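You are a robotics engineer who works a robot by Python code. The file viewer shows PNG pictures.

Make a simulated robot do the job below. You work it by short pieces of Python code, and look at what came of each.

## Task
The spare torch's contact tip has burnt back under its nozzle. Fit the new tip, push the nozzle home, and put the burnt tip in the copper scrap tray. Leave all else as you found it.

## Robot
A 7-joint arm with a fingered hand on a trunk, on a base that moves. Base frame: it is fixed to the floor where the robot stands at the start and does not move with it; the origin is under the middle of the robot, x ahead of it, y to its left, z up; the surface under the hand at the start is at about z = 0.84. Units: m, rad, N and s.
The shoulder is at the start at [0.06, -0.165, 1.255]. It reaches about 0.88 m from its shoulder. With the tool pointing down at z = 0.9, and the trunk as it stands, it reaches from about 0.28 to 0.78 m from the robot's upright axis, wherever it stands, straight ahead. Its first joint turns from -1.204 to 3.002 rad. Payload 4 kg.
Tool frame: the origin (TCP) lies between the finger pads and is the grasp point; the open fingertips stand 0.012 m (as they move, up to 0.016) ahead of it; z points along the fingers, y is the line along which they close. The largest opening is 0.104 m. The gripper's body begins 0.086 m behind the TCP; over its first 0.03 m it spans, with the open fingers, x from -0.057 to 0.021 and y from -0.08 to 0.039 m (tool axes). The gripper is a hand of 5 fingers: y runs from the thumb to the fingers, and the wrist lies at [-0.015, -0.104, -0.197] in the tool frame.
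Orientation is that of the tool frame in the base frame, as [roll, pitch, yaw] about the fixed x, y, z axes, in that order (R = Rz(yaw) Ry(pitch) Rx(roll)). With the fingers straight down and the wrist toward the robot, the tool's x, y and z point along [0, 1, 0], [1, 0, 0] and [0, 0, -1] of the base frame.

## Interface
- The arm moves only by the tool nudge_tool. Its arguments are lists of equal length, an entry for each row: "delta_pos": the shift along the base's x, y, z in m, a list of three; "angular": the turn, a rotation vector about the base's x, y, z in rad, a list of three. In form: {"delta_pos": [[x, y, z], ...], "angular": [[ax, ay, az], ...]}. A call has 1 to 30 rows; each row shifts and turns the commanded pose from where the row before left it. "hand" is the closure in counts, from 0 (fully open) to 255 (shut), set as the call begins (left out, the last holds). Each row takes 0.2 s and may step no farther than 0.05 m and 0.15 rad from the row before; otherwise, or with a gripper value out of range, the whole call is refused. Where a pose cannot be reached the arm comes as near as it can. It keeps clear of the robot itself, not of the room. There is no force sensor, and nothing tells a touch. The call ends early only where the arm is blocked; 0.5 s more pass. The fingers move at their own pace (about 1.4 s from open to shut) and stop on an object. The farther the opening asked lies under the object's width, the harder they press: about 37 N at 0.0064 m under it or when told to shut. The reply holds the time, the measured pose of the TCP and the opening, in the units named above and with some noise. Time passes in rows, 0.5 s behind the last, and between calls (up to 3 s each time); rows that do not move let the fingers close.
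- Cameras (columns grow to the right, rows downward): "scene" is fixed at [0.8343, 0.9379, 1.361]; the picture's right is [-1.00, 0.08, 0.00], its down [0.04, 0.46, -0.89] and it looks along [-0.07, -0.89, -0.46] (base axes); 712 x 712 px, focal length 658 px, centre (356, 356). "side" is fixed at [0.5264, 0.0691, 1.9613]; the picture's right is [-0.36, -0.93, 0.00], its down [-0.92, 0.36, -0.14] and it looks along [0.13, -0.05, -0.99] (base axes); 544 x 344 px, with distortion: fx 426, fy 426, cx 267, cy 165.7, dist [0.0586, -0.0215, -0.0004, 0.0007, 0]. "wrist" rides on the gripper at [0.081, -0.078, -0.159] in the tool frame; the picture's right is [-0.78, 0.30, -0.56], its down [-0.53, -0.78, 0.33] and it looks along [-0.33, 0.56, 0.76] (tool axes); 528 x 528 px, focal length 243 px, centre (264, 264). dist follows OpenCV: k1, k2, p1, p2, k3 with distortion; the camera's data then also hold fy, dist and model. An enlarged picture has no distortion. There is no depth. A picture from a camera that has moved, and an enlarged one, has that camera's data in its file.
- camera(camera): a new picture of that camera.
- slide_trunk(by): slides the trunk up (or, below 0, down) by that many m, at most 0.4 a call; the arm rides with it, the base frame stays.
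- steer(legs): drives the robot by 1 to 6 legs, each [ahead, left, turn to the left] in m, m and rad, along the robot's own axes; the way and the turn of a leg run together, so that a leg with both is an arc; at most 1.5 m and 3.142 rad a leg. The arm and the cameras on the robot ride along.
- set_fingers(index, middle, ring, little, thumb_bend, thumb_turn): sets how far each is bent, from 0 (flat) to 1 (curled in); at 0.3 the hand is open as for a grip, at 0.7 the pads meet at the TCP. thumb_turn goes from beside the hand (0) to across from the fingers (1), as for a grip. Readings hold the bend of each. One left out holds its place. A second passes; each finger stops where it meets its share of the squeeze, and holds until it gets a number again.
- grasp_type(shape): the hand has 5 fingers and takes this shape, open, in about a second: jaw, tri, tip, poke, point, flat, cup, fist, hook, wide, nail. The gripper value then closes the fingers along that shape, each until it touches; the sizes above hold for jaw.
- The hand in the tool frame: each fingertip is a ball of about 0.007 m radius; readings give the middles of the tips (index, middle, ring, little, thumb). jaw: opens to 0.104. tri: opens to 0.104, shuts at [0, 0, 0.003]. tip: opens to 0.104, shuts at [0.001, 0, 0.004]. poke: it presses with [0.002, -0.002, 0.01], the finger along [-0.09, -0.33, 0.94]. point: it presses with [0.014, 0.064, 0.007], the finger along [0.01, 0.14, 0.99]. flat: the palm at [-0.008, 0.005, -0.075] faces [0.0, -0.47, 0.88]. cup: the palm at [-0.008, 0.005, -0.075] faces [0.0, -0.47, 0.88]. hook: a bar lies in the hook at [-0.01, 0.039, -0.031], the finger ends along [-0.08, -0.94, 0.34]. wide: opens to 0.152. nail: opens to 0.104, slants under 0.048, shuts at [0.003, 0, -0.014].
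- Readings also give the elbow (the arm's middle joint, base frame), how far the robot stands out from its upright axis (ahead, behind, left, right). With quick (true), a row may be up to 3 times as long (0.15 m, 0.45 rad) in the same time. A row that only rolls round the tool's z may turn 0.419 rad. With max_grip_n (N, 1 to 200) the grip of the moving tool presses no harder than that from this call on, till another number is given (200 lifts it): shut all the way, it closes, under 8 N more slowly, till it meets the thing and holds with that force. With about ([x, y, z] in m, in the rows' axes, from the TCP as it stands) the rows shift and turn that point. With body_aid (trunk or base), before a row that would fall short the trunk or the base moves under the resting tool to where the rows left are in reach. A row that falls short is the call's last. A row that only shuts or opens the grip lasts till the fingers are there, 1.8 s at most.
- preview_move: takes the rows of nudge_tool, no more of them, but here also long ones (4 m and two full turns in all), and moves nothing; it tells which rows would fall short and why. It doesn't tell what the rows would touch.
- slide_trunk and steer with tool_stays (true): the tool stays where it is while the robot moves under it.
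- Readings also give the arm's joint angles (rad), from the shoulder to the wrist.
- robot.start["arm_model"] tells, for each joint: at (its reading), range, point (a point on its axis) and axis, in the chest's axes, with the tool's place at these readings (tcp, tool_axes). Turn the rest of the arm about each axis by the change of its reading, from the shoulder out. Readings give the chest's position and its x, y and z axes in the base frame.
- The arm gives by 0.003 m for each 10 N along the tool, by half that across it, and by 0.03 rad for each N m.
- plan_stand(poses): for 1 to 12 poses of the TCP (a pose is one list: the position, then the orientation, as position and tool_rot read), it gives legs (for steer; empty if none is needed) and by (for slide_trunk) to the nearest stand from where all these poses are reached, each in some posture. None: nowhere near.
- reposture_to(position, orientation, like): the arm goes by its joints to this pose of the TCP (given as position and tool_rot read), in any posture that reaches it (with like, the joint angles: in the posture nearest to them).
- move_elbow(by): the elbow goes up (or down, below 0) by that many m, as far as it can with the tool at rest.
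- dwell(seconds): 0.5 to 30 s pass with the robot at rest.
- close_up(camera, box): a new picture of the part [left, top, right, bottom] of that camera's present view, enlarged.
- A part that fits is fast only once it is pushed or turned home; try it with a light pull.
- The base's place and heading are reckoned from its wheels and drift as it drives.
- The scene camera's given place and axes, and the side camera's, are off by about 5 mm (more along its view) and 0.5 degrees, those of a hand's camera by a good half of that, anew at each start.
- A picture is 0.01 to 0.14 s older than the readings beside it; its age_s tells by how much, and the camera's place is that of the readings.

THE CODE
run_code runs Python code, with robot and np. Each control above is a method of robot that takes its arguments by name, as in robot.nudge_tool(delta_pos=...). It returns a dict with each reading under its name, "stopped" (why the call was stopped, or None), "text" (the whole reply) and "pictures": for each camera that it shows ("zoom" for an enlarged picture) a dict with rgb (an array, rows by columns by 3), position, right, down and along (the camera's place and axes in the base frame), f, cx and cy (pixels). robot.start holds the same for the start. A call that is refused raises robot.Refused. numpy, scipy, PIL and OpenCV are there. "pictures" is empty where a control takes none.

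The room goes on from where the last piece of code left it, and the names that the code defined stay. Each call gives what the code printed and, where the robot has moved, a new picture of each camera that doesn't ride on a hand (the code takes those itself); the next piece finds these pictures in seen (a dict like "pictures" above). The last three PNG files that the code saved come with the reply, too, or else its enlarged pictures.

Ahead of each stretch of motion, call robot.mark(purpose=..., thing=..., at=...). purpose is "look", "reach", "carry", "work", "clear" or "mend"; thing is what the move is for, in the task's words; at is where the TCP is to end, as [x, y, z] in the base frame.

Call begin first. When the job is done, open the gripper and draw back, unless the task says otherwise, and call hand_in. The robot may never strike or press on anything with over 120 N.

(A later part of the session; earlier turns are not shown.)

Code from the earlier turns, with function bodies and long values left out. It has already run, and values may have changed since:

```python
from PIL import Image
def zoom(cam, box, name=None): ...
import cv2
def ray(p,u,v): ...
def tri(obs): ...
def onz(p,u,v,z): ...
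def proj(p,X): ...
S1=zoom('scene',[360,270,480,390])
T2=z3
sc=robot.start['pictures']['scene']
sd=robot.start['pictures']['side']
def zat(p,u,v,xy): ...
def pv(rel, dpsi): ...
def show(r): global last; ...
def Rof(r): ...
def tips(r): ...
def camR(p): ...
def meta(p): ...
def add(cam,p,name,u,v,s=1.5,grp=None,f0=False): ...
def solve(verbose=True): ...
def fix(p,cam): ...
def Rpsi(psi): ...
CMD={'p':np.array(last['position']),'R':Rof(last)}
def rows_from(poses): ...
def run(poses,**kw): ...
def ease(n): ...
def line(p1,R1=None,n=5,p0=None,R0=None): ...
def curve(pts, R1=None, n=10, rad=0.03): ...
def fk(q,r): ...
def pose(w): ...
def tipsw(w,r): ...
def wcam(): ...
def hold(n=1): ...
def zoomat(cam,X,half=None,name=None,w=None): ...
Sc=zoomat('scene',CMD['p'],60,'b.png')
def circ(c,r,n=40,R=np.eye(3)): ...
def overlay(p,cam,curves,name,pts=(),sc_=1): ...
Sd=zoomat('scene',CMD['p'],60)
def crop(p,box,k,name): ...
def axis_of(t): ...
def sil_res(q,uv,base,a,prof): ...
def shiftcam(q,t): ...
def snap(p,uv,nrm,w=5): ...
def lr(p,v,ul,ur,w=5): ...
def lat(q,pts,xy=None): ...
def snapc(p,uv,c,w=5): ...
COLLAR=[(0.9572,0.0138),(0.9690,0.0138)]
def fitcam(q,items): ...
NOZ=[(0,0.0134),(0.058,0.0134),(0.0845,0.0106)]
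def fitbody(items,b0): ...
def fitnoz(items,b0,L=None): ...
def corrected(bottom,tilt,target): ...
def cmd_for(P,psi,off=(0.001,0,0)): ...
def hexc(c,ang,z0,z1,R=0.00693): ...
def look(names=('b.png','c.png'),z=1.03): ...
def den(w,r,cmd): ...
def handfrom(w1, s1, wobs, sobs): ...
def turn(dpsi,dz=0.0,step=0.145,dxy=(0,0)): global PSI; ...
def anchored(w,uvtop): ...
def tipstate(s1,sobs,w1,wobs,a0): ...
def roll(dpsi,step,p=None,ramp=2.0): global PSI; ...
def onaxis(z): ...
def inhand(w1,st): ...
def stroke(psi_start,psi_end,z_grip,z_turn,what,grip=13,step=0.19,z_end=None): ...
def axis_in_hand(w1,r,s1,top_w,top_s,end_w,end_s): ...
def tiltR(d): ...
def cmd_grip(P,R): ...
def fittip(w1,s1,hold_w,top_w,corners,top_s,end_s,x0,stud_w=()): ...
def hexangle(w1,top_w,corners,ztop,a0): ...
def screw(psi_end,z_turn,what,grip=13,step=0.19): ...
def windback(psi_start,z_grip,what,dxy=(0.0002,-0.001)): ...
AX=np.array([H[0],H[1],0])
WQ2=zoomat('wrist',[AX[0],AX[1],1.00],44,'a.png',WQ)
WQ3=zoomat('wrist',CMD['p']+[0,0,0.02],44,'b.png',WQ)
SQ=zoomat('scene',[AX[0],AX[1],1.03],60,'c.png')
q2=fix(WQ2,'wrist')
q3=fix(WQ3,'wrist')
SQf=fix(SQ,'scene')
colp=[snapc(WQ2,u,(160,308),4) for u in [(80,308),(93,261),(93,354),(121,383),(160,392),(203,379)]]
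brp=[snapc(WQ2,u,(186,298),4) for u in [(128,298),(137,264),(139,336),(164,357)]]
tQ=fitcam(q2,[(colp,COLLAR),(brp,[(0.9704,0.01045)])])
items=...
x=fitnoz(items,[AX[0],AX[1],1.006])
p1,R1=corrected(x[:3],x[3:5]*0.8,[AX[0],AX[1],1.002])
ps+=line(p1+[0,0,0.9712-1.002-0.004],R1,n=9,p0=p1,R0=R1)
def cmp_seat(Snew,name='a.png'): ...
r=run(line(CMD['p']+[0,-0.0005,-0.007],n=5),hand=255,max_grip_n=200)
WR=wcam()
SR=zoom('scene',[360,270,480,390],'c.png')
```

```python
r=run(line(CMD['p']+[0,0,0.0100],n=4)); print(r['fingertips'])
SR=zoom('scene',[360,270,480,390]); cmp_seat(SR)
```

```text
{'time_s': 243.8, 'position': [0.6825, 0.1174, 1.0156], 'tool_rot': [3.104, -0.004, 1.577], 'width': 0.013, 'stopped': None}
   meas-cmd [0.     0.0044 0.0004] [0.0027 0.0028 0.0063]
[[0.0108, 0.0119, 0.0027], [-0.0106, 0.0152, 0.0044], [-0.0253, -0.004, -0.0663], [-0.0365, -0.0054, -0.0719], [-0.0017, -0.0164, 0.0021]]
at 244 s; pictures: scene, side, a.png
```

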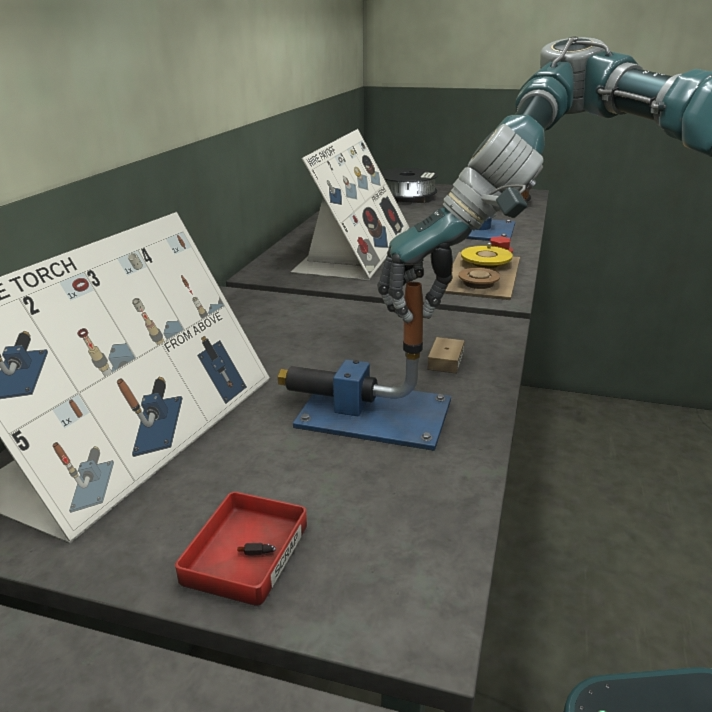

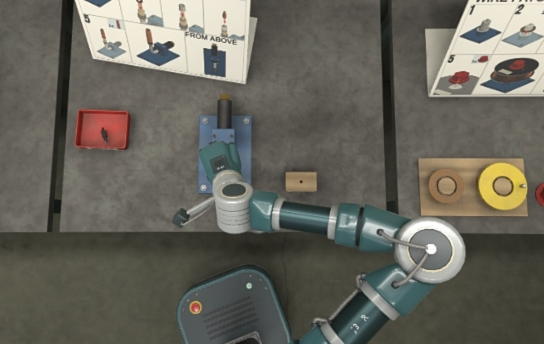

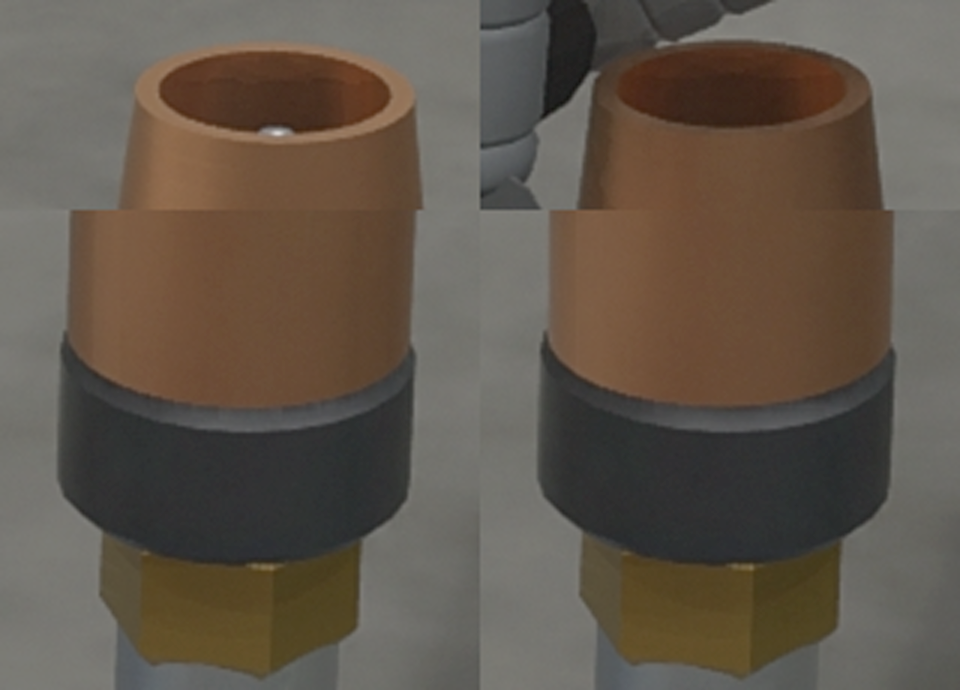

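```python
robot.mark(purpose='clear',thing='nozzle and torch',at=[0.56,0.03,1.16])
c=CMD['p'].copy()
ps=hold(3)+curve([[c[0],c[1],1.16],[0.56,0.03,1.165]],Rpsi(np.pi/2),n=13,rad=0.06)
r=run(ps,hand=0); print(r['fingertips'])
SR=zoom('scene',[360,270,480,390],'c.png'); cmp_seat(SR)
w=wcam(); zoomat('wrist',[AX[0],AX[1],1.03],44,'b.png',w)
```

```text
{'time_s': 252.3, 'position': [0.5573, 0.0344, 1.1615], 'tool_rot': [3.139, 0.0, 1.578], 'width': 0.0969, 'stopped': None}
   meas-cmd [-0.0027  0.0044 -0.0035] [ 0.     -0.0026  0.0072]
[[0.0095, 0.059, 0.0029], [-0.0083, 0.0587, 0.0042], [-0.0247, -0.0062, -0.0546], [-0.036, -0.0092, -0.0607], [0.0001, -0.0603, 0.0006]]
   campose [0.5587 0.0329 1.1618] -cmd [-0.0013  0.0029 -0.0032] rot err [-0.0009  0.0023  0.0075]
at 254 s; pictures: scene, side, c.png, a.png, b.png
```

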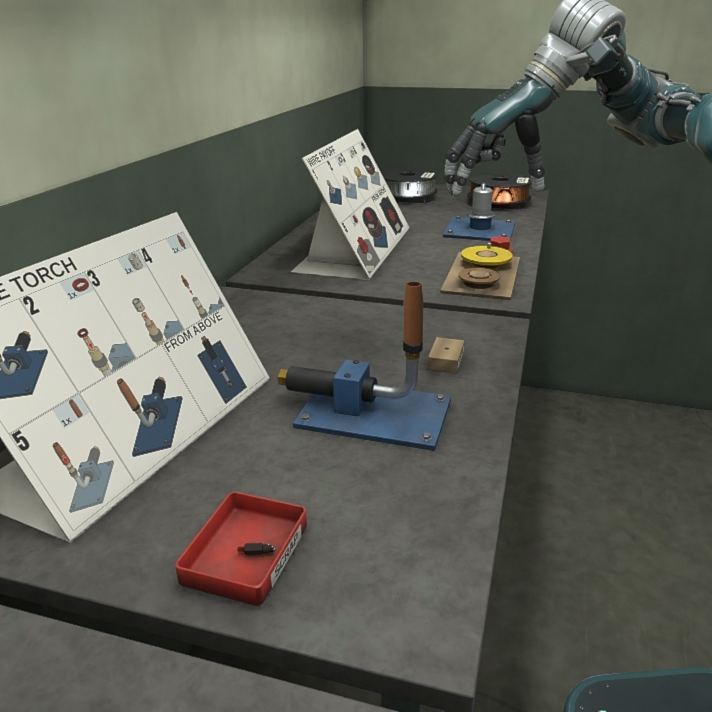

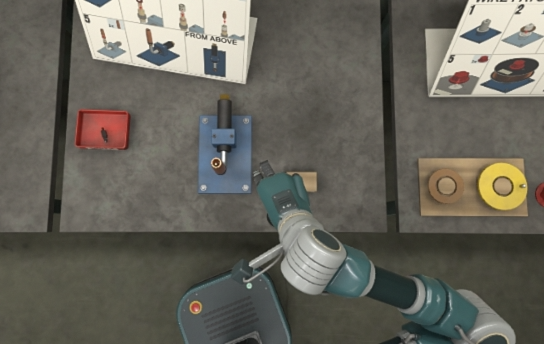

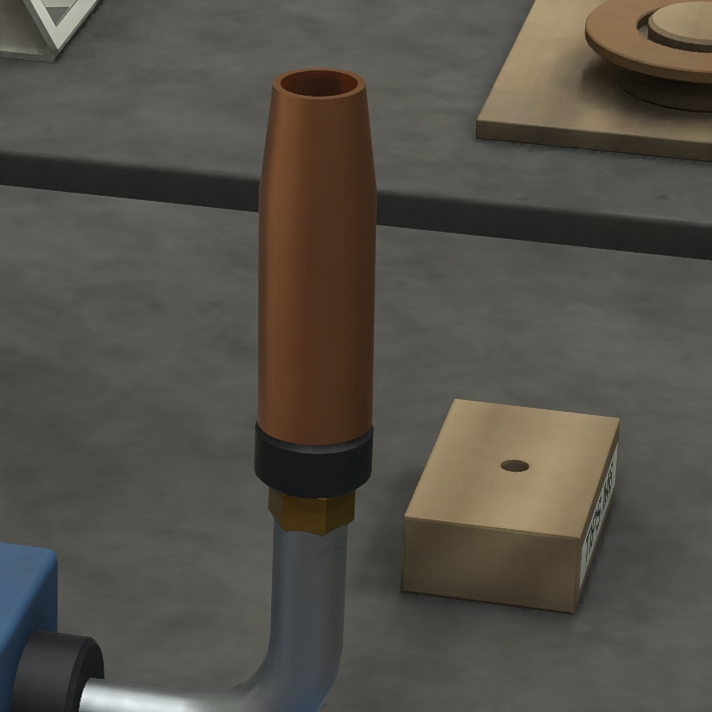

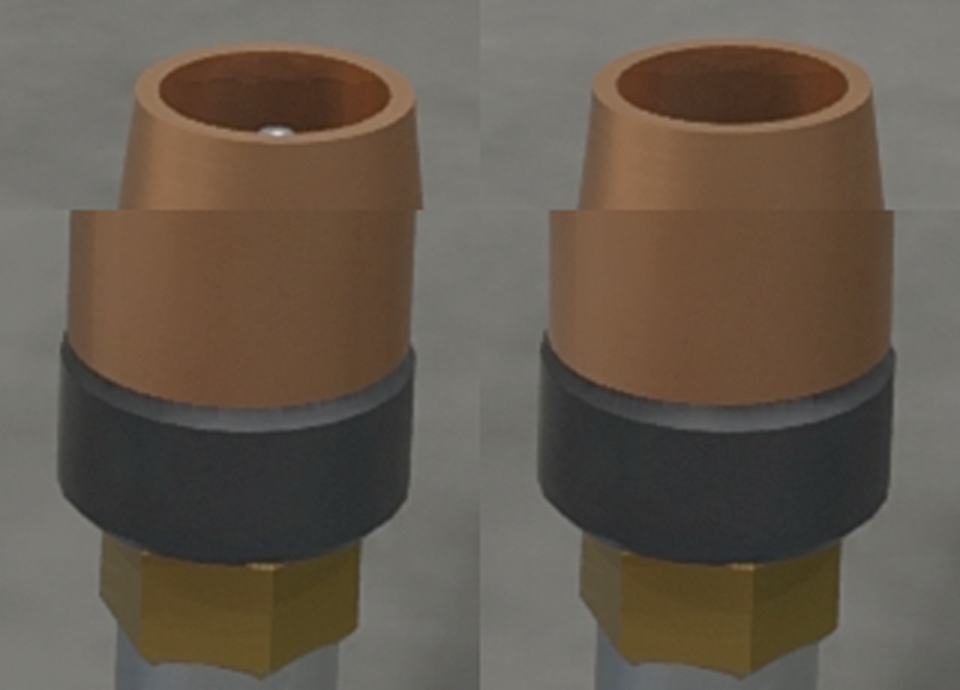

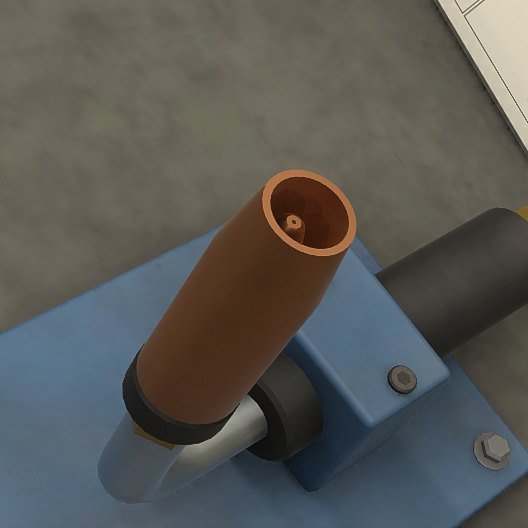

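```python
T2n=zoom('side',[195,145,255,185]); Image.fromarray(np.vstack([T2['rgb'],T2n['rgb']])).save('a.png')
def rimfit(p,c,rx,ry):
    t=np.linspace(0,2*np.pi,36,endpoint=False); pts=np.array([snap(p,(c[0]+rx*np.cos(k),c[1]+ry*np.sin(k)),(np.cos(k)/rx,np.sin(k)/ry),3) for k in t],np.float32)
    return cv2.fitEllipse(pts)
e0=rimfit(S1,(327,85.5),38.5,13.5); e1=rimfit(SR,(319.5,83),38.5,13); print(e0,e1)
m=lambda p:(p['rgb'][...,0]>215)&(p['rgb'][...,1]>180)&(p['rgb'][...,0].astype(int)-p['rgb'][...,2]>30)
def ringc(p):
    ys,xs=np.nonzero(m(p)); k=(np.hypot(xs-191,ys-158)<55)&(np.hypot(xs-191,ys-158)>25); return cv2.fitEllipse(np.c_[xs[k],ys[k]].astype(np.float32))
s0=ringc(T2); s1_=ringc(T2n); print(s0,s1_)
A=tri([(fix(S1,'scene'),*e0[0]),(fix(T2,'side'),*s0[0])]); B=tri([(fix(SR,'scene'),*e1[0]),(fix(T2n,'side'),*s1_[0])]); print(A,B,(B[0]-A[0])*1e3)
```

```text
((326.0350341796875, 85.19905090332031), (27.422733306884766, 77.41069030761719), 91.42133331298828) ((318.7380676269531, 82.89580535888672), (26.41144561767578, 76.89115142822266), 90.09651947021484)
((190.0989227294922, 160.4194793701172), (76.41974639892578, 77.87593078613281), 57.75874710083008) ((194.29293823242188, 152.74501037597656), (76.21453857421875, 77.8672866821289), 63.80903244018555)
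(array([0.6833, 0.1156, 1.0545]), [0.0, 0.0]) (array([0.6847, 0.114 , 1.0545]), [0.0, 0.0]) [ 1.4114 -1.6468 -0.0112]
at 256 s; pictures: a.png
```

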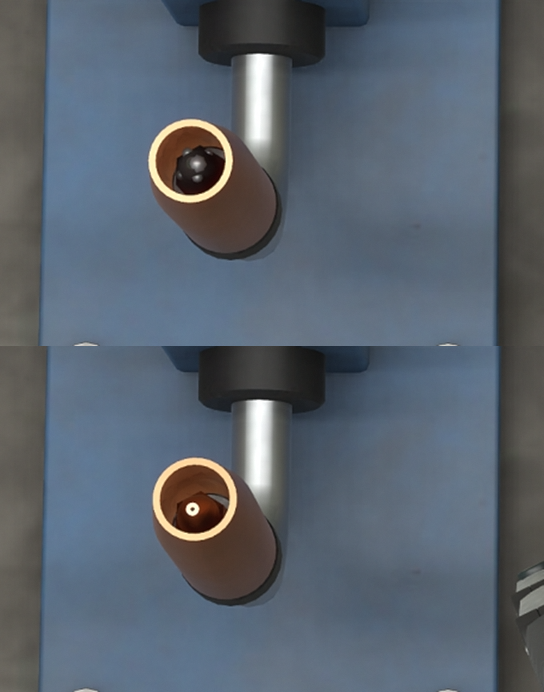

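```python
SR2=zoom('scene',[360,270,480,390]); cmp_seat(SR2)
print(rimfit(SR2,(320,83),38.5,13)); print(ringc(zoom('side',[195,145,255,185])))
Image.fromarray(np.hstack([Sc['rgb'][150:660,270:450],Sd['rgb'][155:665,270:450],SR2['rgb'][35:545,235:415]])).save('b.png')
```

```text
((318.7117919921875, 82.88490295410156), (26.379697799682617, 77.1049575805664), 90.10321807861328)
((194.2825927734375, 152.7395477294922), (76.23535919189453, 77.85972595214844), 63.82340621948242)
at 258 s; pictures: a.png, b.png
```

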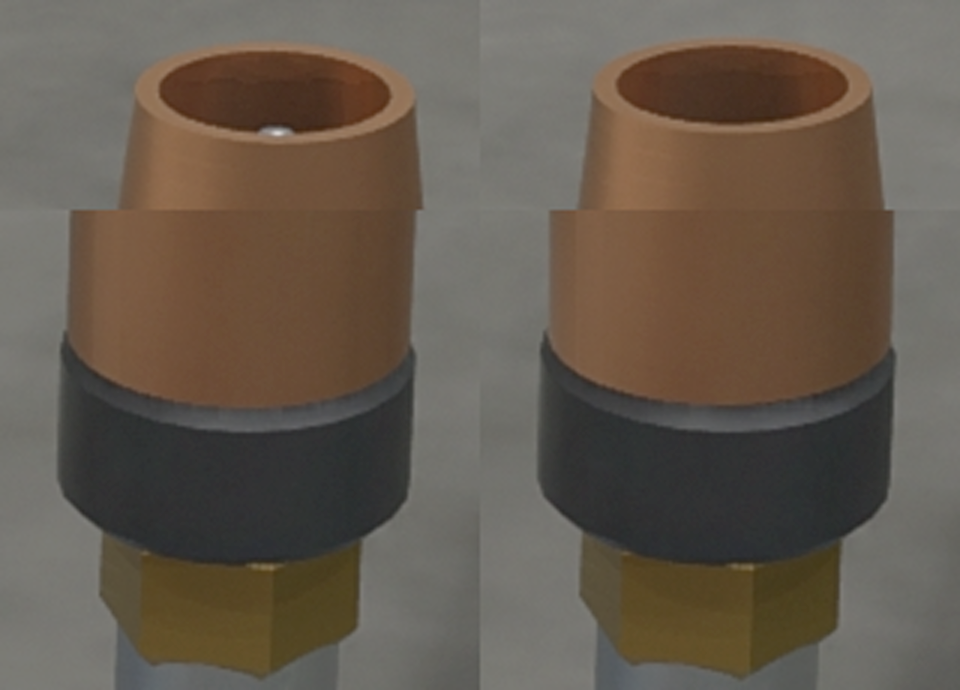

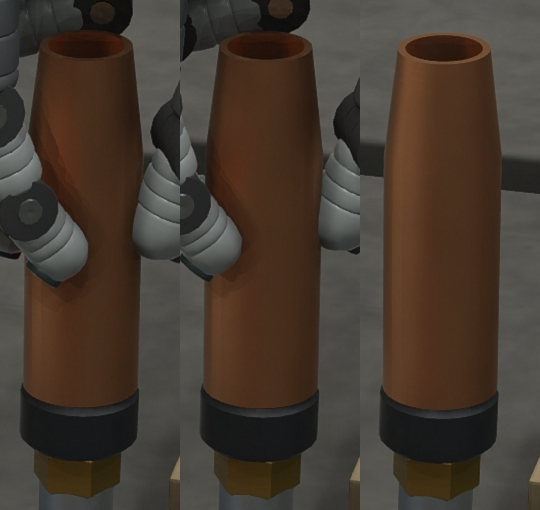

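```python
a=robot.camera(camera='scene')['pictures']['scene']['rgb']; b=robot.camera(camera='side')['pictures']['side']['rgb']
def df(x,y): 
    d=np.abs(cv2.GaussianBlur(x,(0,0),1).astype(int)-cv2.GaussianBlur(y,(0,0),1).astype(int)).max(2); return np.clip(d*5,0,255).astype(np.uint8)
Image.fromarray(df(a,sc['rgb'])).save('a.png'); Image.fromarray(df(b,sd['rgb'])).save('b.png')
zoom('scene',[160,480,320,620],'c.png')
```

```text
at 261 s; pictures: a.png, b.png, c.png
```

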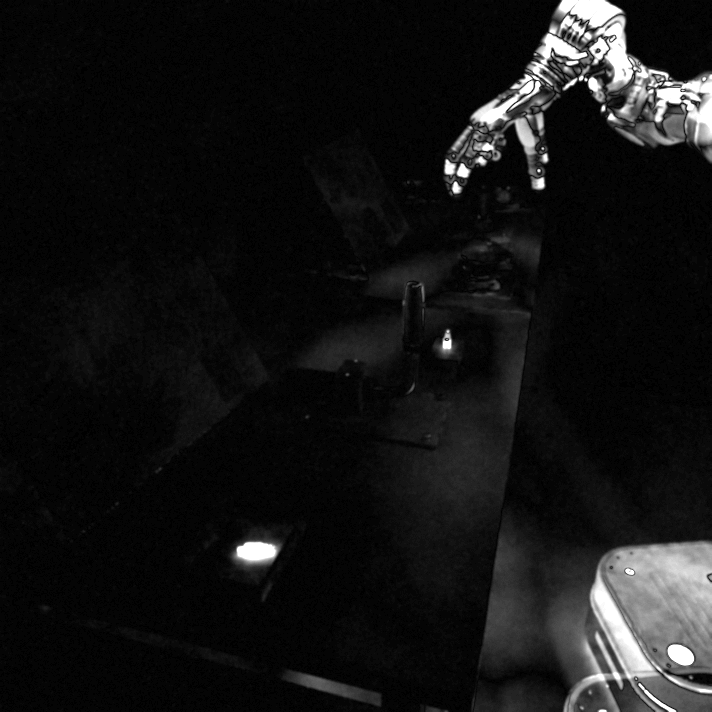

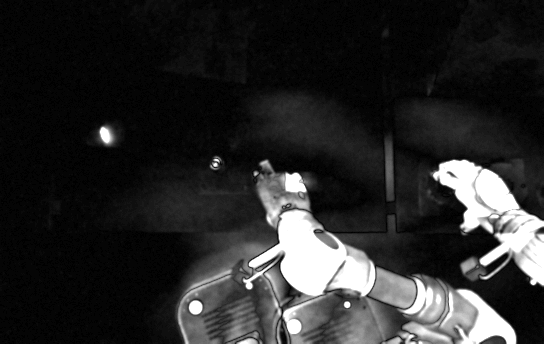

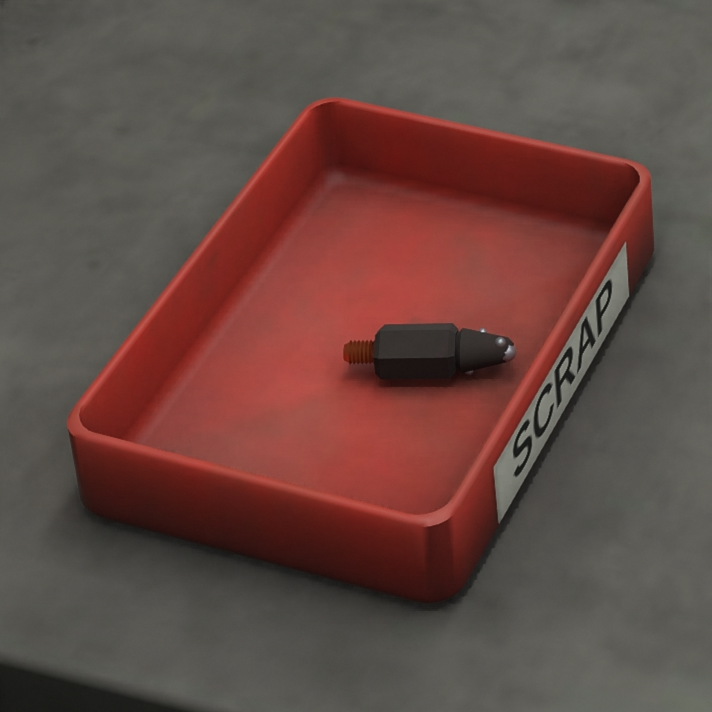

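Request:
hand_in()

```text
Handed in.
```

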